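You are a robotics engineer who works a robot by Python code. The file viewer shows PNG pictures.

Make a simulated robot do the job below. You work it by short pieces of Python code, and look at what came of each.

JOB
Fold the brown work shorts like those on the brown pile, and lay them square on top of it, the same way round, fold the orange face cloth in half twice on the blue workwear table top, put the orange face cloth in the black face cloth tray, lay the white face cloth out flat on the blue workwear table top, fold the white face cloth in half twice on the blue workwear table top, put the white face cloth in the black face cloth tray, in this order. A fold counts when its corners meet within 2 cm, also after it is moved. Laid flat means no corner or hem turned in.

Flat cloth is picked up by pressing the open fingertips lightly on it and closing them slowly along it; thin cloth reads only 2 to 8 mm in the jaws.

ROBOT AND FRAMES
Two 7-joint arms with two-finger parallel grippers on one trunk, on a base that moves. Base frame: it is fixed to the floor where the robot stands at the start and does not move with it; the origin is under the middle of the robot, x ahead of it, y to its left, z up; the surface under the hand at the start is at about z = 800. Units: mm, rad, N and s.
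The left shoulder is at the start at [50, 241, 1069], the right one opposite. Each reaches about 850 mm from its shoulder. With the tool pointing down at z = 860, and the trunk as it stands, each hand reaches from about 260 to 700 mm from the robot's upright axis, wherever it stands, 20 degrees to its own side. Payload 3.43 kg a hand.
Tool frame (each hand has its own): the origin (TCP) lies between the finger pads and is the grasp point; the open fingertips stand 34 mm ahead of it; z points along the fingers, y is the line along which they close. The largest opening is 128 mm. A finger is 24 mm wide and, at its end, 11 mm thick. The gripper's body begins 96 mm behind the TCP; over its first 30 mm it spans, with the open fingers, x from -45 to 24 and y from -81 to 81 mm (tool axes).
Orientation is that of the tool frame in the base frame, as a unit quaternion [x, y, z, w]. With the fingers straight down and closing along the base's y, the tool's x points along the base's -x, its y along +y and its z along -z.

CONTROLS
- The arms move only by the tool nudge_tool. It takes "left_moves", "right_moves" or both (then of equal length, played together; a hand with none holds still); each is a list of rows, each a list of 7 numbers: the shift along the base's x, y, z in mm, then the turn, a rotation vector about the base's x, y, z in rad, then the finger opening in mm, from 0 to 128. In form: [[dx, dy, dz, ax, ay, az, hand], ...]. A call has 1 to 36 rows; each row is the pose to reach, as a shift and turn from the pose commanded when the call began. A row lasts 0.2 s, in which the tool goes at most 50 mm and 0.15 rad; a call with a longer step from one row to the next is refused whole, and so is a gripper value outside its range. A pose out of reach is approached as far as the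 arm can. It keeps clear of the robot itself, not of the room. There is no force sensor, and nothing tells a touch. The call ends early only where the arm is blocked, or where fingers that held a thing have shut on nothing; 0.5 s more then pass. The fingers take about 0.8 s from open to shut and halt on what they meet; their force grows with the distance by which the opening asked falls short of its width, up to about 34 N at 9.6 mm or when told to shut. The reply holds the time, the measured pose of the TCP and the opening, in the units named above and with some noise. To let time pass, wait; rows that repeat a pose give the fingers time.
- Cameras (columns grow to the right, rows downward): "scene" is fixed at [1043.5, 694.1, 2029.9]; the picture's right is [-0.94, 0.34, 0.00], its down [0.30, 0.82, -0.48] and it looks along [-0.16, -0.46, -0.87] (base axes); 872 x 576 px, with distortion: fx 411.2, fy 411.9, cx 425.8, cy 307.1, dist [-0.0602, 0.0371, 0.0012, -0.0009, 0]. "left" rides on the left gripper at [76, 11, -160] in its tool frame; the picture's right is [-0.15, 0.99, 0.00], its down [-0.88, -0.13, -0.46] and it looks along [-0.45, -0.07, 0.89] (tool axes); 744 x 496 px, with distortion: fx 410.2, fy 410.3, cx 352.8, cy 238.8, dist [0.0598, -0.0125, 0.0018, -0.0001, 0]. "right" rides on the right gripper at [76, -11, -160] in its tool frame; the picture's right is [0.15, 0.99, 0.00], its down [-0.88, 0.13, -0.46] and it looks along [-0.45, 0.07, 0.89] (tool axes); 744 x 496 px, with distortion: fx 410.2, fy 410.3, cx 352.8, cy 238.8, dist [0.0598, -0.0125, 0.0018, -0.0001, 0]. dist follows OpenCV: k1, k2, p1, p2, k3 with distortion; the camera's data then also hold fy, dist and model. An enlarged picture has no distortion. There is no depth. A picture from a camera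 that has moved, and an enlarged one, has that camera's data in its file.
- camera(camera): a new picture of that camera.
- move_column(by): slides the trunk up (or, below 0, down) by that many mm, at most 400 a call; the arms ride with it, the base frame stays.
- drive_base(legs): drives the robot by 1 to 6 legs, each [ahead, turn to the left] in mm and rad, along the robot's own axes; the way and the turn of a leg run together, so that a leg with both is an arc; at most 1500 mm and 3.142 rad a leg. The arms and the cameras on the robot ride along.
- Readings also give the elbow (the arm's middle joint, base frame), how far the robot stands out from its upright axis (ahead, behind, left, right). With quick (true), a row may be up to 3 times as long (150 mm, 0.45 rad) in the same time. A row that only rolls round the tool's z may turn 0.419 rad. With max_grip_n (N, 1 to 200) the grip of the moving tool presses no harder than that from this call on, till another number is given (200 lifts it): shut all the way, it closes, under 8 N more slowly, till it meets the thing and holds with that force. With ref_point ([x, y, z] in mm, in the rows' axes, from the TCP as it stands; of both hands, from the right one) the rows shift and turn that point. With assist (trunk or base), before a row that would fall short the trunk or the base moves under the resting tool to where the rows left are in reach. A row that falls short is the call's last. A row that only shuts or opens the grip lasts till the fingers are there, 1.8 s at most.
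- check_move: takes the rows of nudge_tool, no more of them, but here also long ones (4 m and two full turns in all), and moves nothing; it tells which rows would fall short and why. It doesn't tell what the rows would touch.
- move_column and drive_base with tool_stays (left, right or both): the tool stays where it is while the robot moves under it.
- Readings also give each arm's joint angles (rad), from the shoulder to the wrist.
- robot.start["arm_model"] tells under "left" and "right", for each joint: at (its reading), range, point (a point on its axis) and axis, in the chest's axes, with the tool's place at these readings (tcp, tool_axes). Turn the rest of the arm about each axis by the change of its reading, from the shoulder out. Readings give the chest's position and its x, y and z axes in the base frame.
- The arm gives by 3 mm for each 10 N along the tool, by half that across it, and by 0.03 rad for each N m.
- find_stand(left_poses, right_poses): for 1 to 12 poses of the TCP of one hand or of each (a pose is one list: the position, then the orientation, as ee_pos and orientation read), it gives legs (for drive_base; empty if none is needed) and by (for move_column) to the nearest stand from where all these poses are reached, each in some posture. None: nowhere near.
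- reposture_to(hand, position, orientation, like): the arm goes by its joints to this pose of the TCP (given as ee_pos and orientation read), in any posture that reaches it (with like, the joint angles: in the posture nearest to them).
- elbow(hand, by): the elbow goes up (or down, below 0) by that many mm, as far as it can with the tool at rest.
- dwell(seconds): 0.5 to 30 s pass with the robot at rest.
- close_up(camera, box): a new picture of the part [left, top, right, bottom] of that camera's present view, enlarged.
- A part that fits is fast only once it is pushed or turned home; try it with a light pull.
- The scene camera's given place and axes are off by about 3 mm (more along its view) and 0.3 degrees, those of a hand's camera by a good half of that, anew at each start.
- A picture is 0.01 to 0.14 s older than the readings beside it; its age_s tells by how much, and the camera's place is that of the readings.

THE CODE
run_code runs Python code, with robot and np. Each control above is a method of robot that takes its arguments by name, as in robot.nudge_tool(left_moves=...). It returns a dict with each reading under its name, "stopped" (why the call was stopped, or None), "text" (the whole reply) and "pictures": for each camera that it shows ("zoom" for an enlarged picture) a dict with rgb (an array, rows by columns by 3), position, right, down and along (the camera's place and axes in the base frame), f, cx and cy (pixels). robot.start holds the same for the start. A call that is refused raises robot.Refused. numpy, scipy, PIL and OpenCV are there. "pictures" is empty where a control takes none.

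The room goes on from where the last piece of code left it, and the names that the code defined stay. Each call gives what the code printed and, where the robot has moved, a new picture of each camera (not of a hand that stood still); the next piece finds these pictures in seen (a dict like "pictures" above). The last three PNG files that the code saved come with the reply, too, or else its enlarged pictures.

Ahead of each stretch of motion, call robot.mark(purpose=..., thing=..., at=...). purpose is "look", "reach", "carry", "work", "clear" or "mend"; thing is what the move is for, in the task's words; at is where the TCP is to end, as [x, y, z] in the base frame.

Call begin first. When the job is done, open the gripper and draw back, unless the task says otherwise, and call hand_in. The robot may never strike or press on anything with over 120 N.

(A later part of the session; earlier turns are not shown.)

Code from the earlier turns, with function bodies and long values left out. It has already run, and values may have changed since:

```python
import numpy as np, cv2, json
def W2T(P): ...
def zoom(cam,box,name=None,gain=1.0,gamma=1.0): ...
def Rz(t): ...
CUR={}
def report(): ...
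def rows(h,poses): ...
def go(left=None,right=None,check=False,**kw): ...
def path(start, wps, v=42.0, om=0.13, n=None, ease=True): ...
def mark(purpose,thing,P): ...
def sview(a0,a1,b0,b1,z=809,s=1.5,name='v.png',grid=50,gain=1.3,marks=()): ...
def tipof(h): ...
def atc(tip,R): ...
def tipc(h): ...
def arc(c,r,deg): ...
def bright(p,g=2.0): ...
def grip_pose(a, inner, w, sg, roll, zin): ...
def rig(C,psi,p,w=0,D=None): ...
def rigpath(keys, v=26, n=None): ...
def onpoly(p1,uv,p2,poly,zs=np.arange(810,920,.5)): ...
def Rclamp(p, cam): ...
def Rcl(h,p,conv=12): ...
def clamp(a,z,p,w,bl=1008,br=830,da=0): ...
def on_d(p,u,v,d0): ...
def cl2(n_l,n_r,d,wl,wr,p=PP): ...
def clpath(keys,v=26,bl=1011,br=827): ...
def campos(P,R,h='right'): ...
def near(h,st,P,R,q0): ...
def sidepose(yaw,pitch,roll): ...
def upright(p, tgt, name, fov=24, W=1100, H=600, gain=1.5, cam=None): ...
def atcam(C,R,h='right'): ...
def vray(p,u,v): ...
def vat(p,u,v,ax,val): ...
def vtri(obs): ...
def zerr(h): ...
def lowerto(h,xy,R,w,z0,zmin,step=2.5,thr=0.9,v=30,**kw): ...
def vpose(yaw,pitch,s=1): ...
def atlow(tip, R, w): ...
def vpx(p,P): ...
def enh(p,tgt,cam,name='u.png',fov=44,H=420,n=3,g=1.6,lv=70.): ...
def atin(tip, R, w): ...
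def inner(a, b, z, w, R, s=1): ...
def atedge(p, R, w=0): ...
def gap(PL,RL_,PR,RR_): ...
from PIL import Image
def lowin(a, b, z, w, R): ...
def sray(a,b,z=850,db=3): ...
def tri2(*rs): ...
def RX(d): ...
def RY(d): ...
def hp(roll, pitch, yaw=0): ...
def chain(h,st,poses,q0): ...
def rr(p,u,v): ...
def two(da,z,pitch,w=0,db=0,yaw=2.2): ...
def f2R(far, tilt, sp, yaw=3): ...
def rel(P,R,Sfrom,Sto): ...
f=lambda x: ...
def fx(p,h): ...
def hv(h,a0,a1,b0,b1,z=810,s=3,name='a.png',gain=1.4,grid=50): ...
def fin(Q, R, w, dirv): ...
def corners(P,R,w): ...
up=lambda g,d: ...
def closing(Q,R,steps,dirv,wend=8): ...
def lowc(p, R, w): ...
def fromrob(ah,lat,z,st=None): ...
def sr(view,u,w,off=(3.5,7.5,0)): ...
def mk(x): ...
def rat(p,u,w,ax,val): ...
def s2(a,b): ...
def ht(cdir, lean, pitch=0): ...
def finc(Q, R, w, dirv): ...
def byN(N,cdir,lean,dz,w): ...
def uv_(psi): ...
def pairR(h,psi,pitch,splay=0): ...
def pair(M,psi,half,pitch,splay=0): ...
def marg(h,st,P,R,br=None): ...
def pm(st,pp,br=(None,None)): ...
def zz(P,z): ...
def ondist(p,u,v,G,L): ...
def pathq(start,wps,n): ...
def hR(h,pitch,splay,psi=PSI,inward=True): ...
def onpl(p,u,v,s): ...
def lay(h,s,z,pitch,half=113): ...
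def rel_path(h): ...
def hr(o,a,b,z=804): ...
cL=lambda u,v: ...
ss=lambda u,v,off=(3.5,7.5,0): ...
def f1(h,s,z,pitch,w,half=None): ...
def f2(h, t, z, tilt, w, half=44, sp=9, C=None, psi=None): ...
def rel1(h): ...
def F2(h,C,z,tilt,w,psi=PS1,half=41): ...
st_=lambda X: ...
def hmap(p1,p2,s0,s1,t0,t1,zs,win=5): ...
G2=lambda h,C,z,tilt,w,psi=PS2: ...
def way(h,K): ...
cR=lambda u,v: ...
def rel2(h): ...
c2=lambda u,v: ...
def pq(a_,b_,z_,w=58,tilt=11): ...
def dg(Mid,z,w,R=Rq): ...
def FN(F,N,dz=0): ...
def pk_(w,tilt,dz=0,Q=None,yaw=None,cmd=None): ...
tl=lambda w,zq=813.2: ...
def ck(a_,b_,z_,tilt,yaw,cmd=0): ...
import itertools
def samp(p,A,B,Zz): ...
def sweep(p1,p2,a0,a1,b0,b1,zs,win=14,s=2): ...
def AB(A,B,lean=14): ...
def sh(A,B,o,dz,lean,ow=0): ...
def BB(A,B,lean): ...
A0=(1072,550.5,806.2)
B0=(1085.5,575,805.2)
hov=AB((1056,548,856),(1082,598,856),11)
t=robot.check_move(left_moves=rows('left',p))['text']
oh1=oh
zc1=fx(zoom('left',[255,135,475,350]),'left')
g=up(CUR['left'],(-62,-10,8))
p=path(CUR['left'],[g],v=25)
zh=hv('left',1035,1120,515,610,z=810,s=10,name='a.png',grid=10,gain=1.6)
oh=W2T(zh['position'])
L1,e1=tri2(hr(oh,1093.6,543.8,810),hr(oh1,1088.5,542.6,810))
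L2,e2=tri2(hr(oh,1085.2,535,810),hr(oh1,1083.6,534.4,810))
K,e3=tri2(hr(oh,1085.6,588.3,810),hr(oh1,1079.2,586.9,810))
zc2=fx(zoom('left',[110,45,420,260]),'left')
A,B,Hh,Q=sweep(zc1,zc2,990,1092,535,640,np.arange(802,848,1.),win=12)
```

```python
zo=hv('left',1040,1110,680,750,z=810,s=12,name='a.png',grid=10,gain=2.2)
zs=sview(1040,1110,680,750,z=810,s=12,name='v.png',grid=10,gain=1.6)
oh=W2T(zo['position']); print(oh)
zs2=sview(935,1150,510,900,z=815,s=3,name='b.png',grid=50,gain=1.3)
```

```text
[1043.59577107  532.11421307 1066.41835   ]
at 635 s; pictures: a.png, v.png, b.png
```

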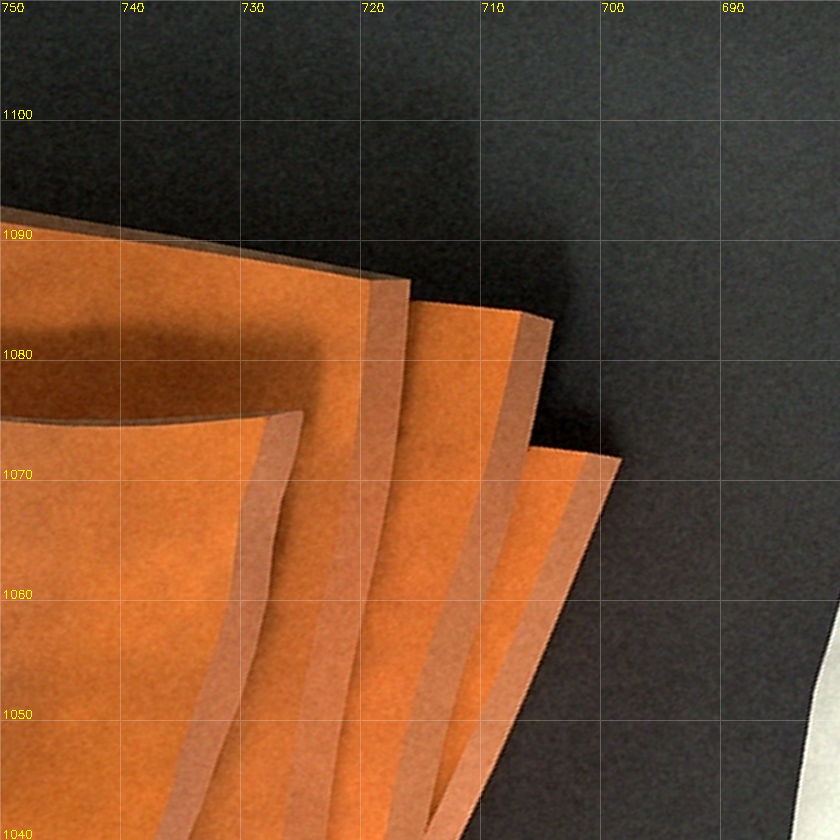

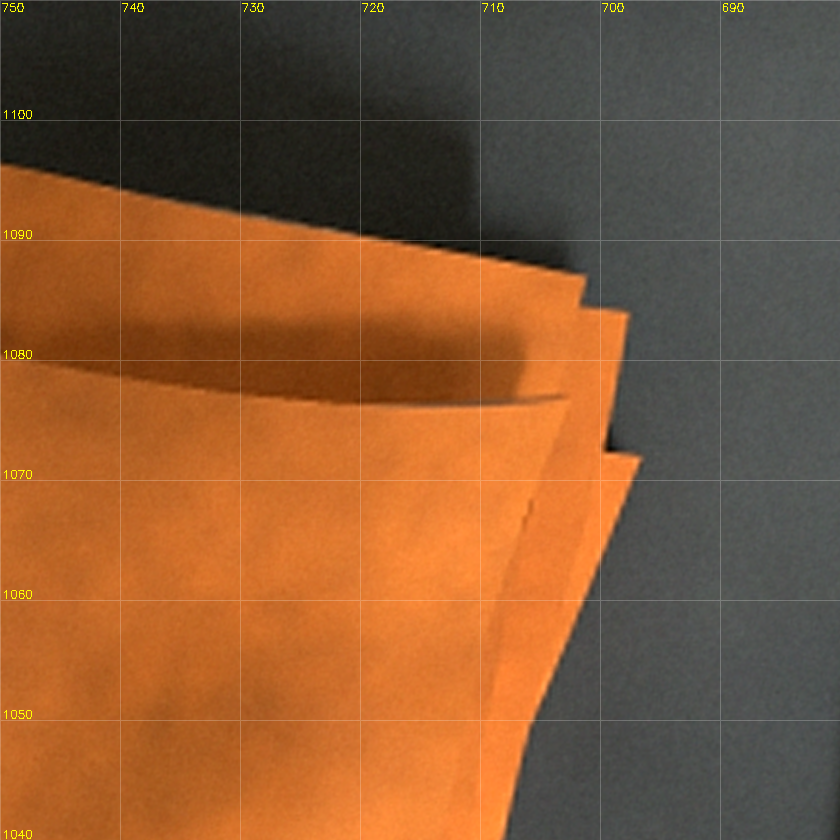

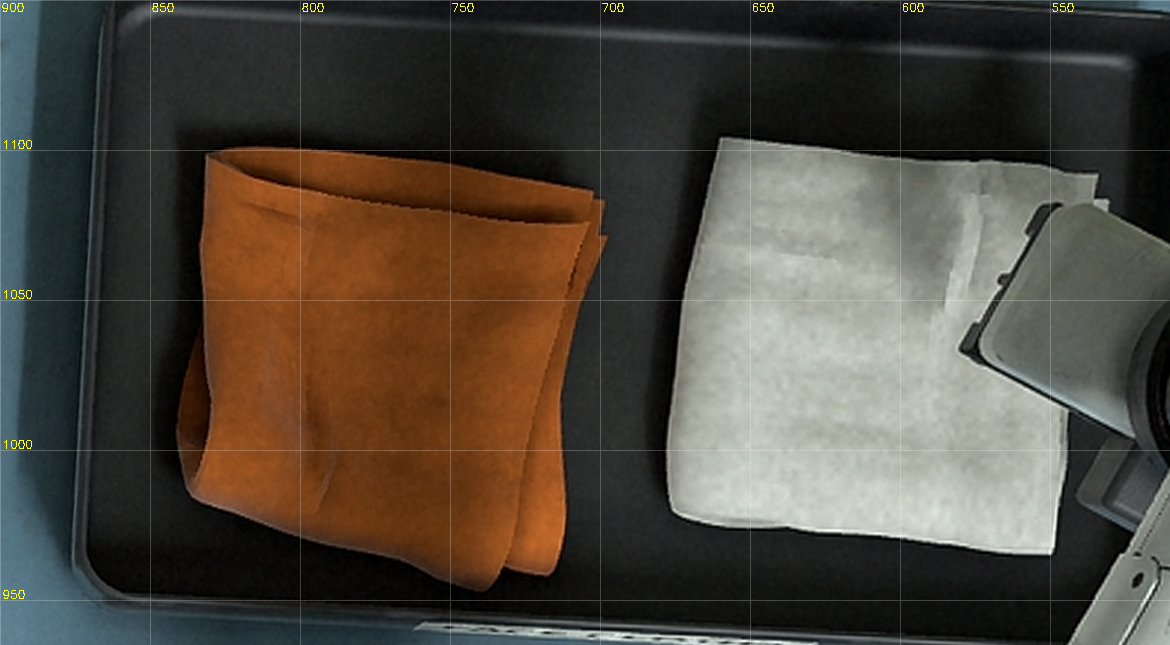

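```python
O=[tri2(hr(oh,*h,810),sray(*s,810,3.5)) for h,s in [((1075.5,728),(1076.9,702.6)),((1086.7,719.2),(1087,701.2)),((1084.1,706.6),(1083.9,697.6)),((1072.3,701.1),(1071.9,696.6))]]
for o_ in O: print(o_)
for i,j in itertools.combinations(range(4),2): print(i+1,j+1,np.linalg.norm((O[i][0]-O[j][0])[:2]).round(1),np.linalg.norm(O[i][0]-O[j][0]).round(1))
```

```text
(array([1072.5,  710.5,  832.8]), [0.2, 0.2])
(array([1083.9,  707.7,  825.7]), [0.2, 0.2])
(array([1082.9,  702.3,  816.2]), [0.3, 0.3])
(array([1071.9,  700.3,  811.1]), [0.2, 0.2])
1 2 11.7 13.7
1 3 13.2 21.2
1 4 10.2 24.0
2 3 5.5 11.0
2 4 14.1 20.3
3 4 11.2 12.3
at 635 s; pictures: none, as the robot has not moved
```

```python
zs=sview(1020,1120,780,860,z=820,s=9,name='v.png',grid=10,gain=2.0)
zs=sview(940,1040,690,860,z=820,s=6,name='b.png',grid=10,gain=2.0)
zo=hv('left',945,1005,535,595,z=818,s=12,name='a.png',grid=10,gain=1.5)
```

```text
at 635 s; pictures: v.png, b.png, a.png
```

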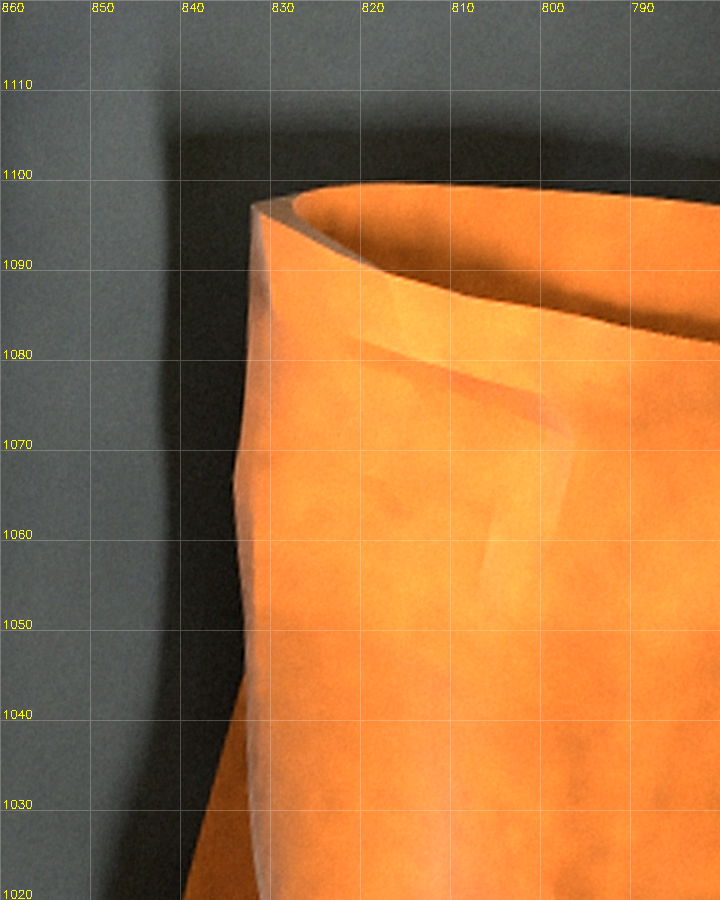

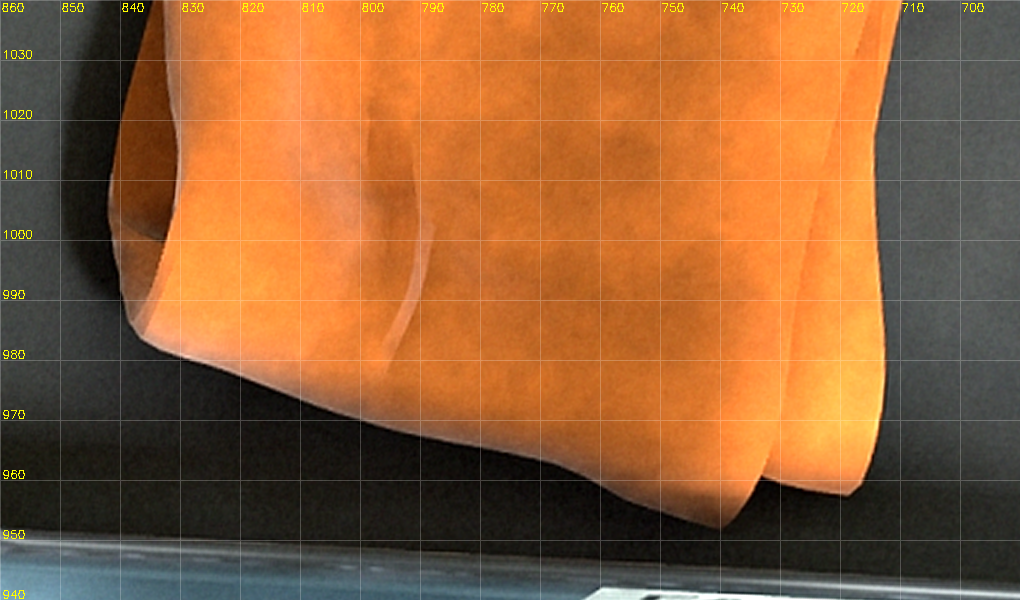

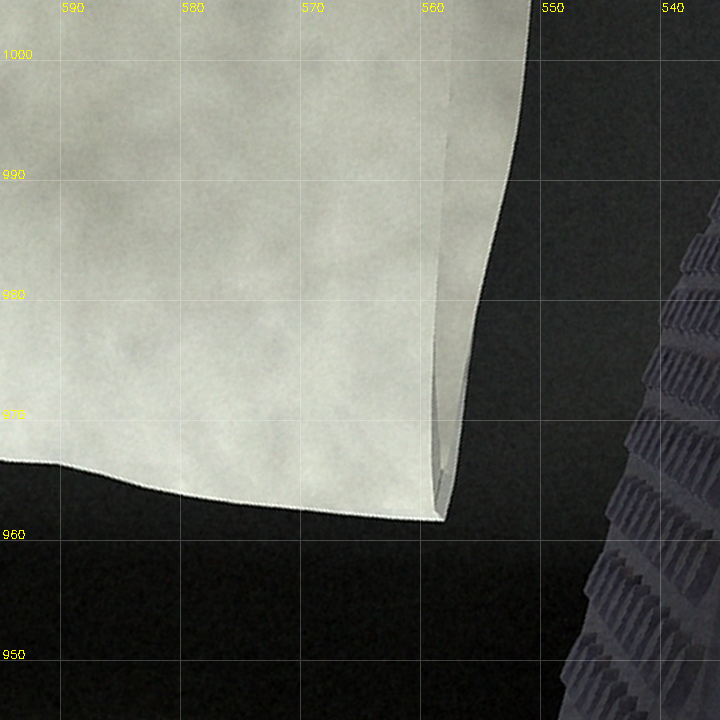

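```python
g0=CUR['left']
Rn=Rz(np.radians(-20))@g0[1]
g1=(g0[0]+np.array([-55,-20,55.]),Rz(np.radians(-6))@g0[1],60); g2=(atc((770,440,965),Rn),Rn,70)
p=path(g0,[g1,g2],v=40)
t=robot.check_move(left_moves=rows('left',p))['text']; print(len(p),t[:300])
if 'every row' in t:
    mark('clear','white face cloth',g2[0])
    r=go(left=p); report()
    sc=robot.camera(camera='scene')['pictures']['scene']
    zs=sview(1040,1115,515,600,z=810,s=11,name='v.png',grid=10,gain=1.3)
    zs2=sview(560,1170,490,1080,z=830,s=1.8,name='b.png',grid=50,gain=1.3)
```

```text
9 every row is in reach
stopped: None | stand [ 241.1  401.2  -48.1 1066.1] t 636.9
left tip [762.1 449.9 962.7] err [0.1 1.2 0. ] rot [ 0.    -0.004  0.003] w 70.1 q [ 2.43  1.61 -1.79  2.14 -1.35  1.96  0.58]
right tip [240.  -94.9 946.9] err [ 0.3  0.5 -0. ] rot [-0.002  0.001  0.002] w 46.2 q [ 1.82  1.4  -1.3   2.18  1.77 -1.75  0.59]
at 637 s; pictures: scene, left, v.png, b.png
```

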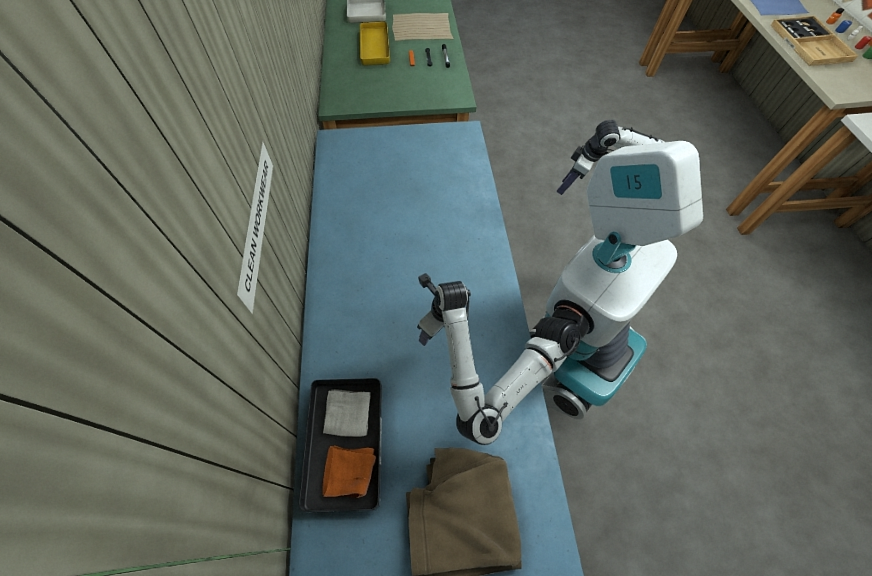

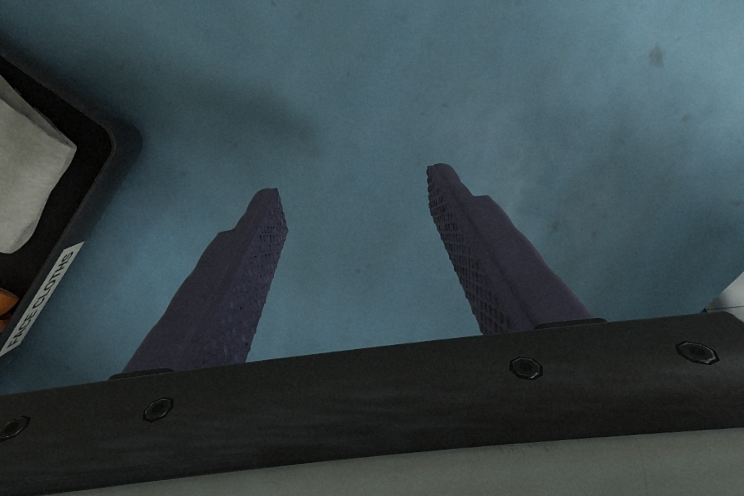

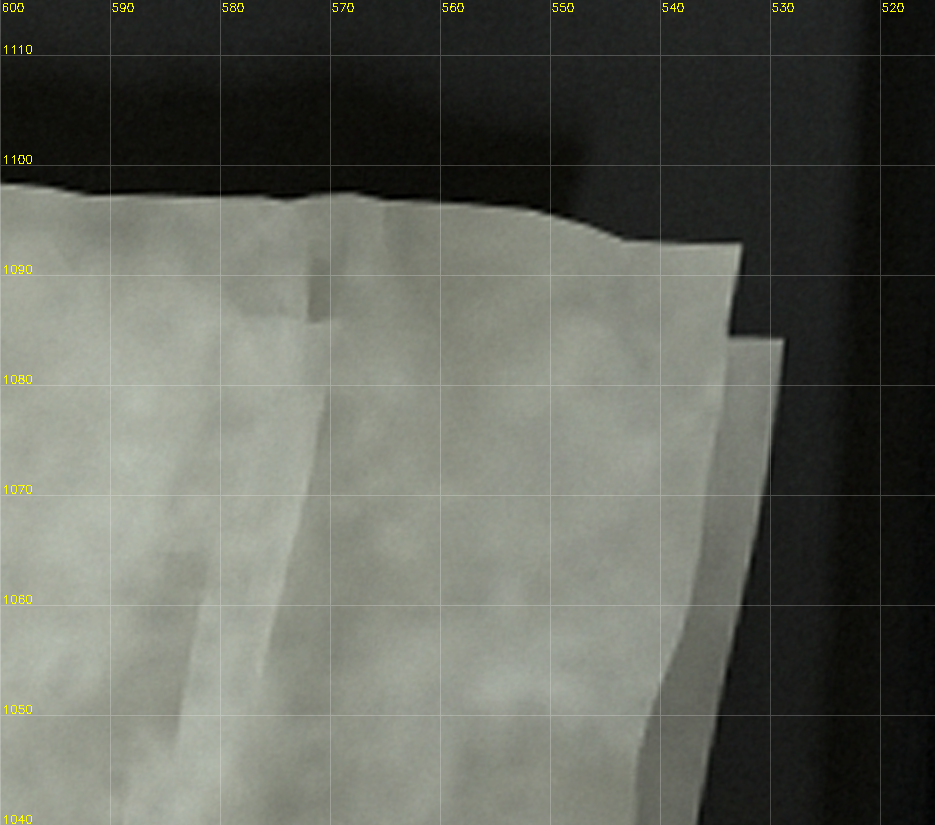

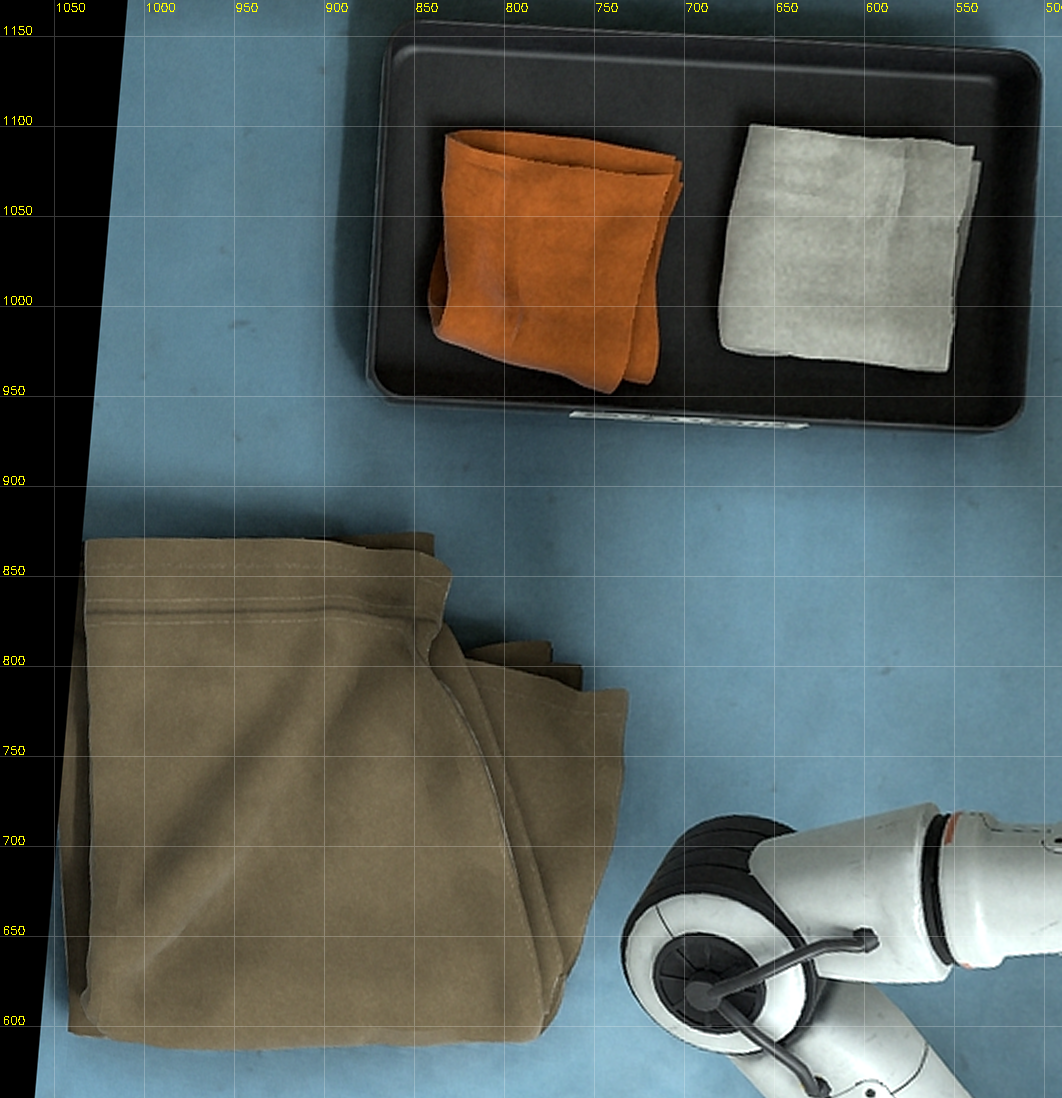

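```python
s0=robot.start['pictures']['scene']['rgb']; s1=robot.camera(camera='scene')['pictures']['scene']['rgb']
Image.fromarray(np.vstack([s0,s1])).save('cmp.png')
crop=lambda s:np.array(Image.fromarray(s[360:576,280:540]).resize((780,648),Image.LANCZOS))
Image.fromarray(np.clip(np.hstack([crop(s0),crop(s1)])*1.3,0,255).astype(np.uint8)).save('cmp2.png')
```

```text
at 637 s; pictures: cmp.png, cmp2.png
```

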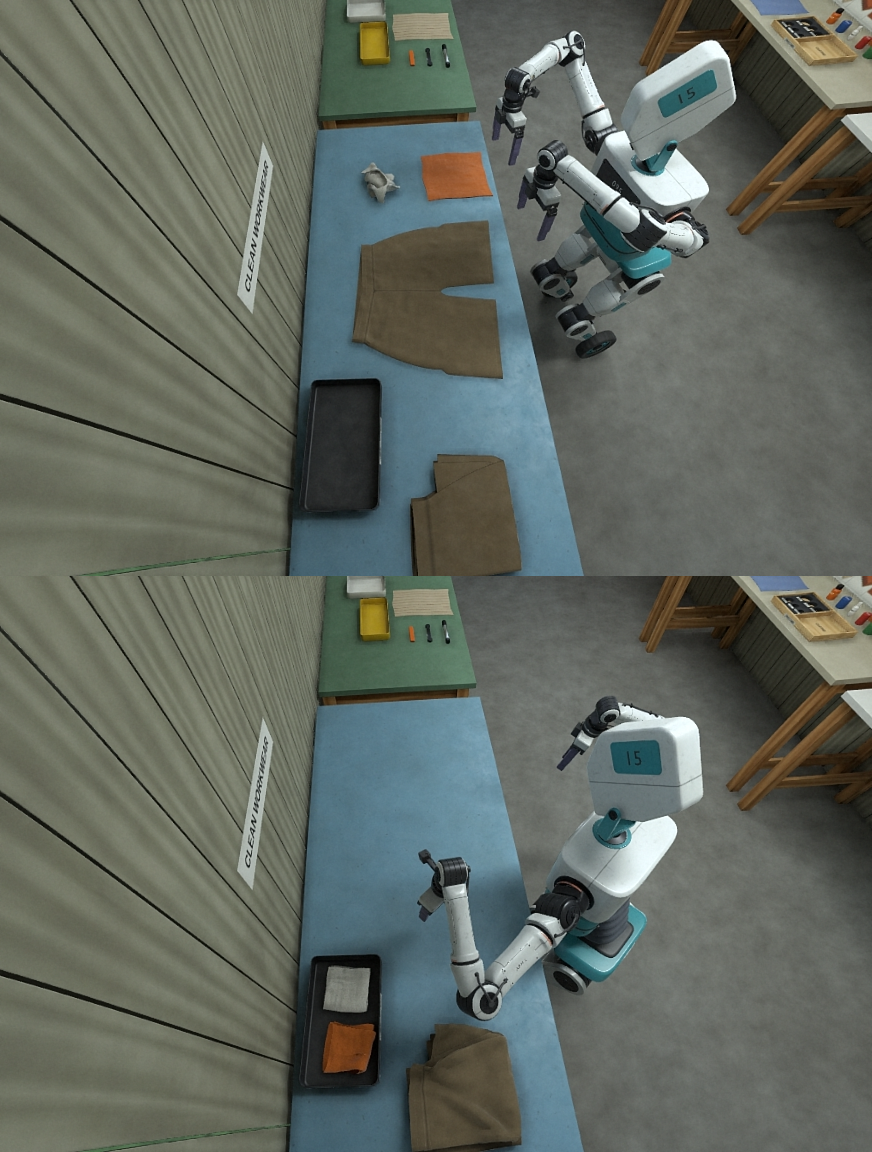

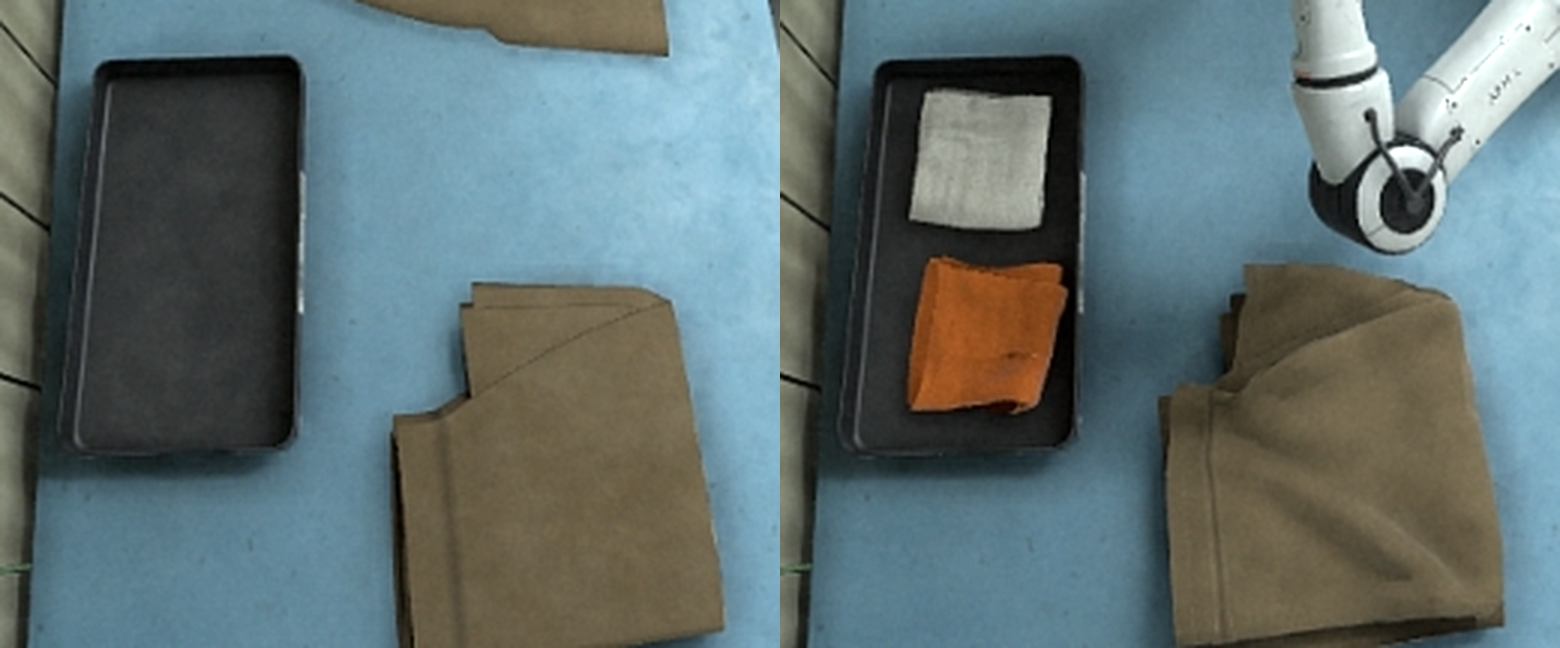

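Request:
hand_in()

```text
Handed in.
```

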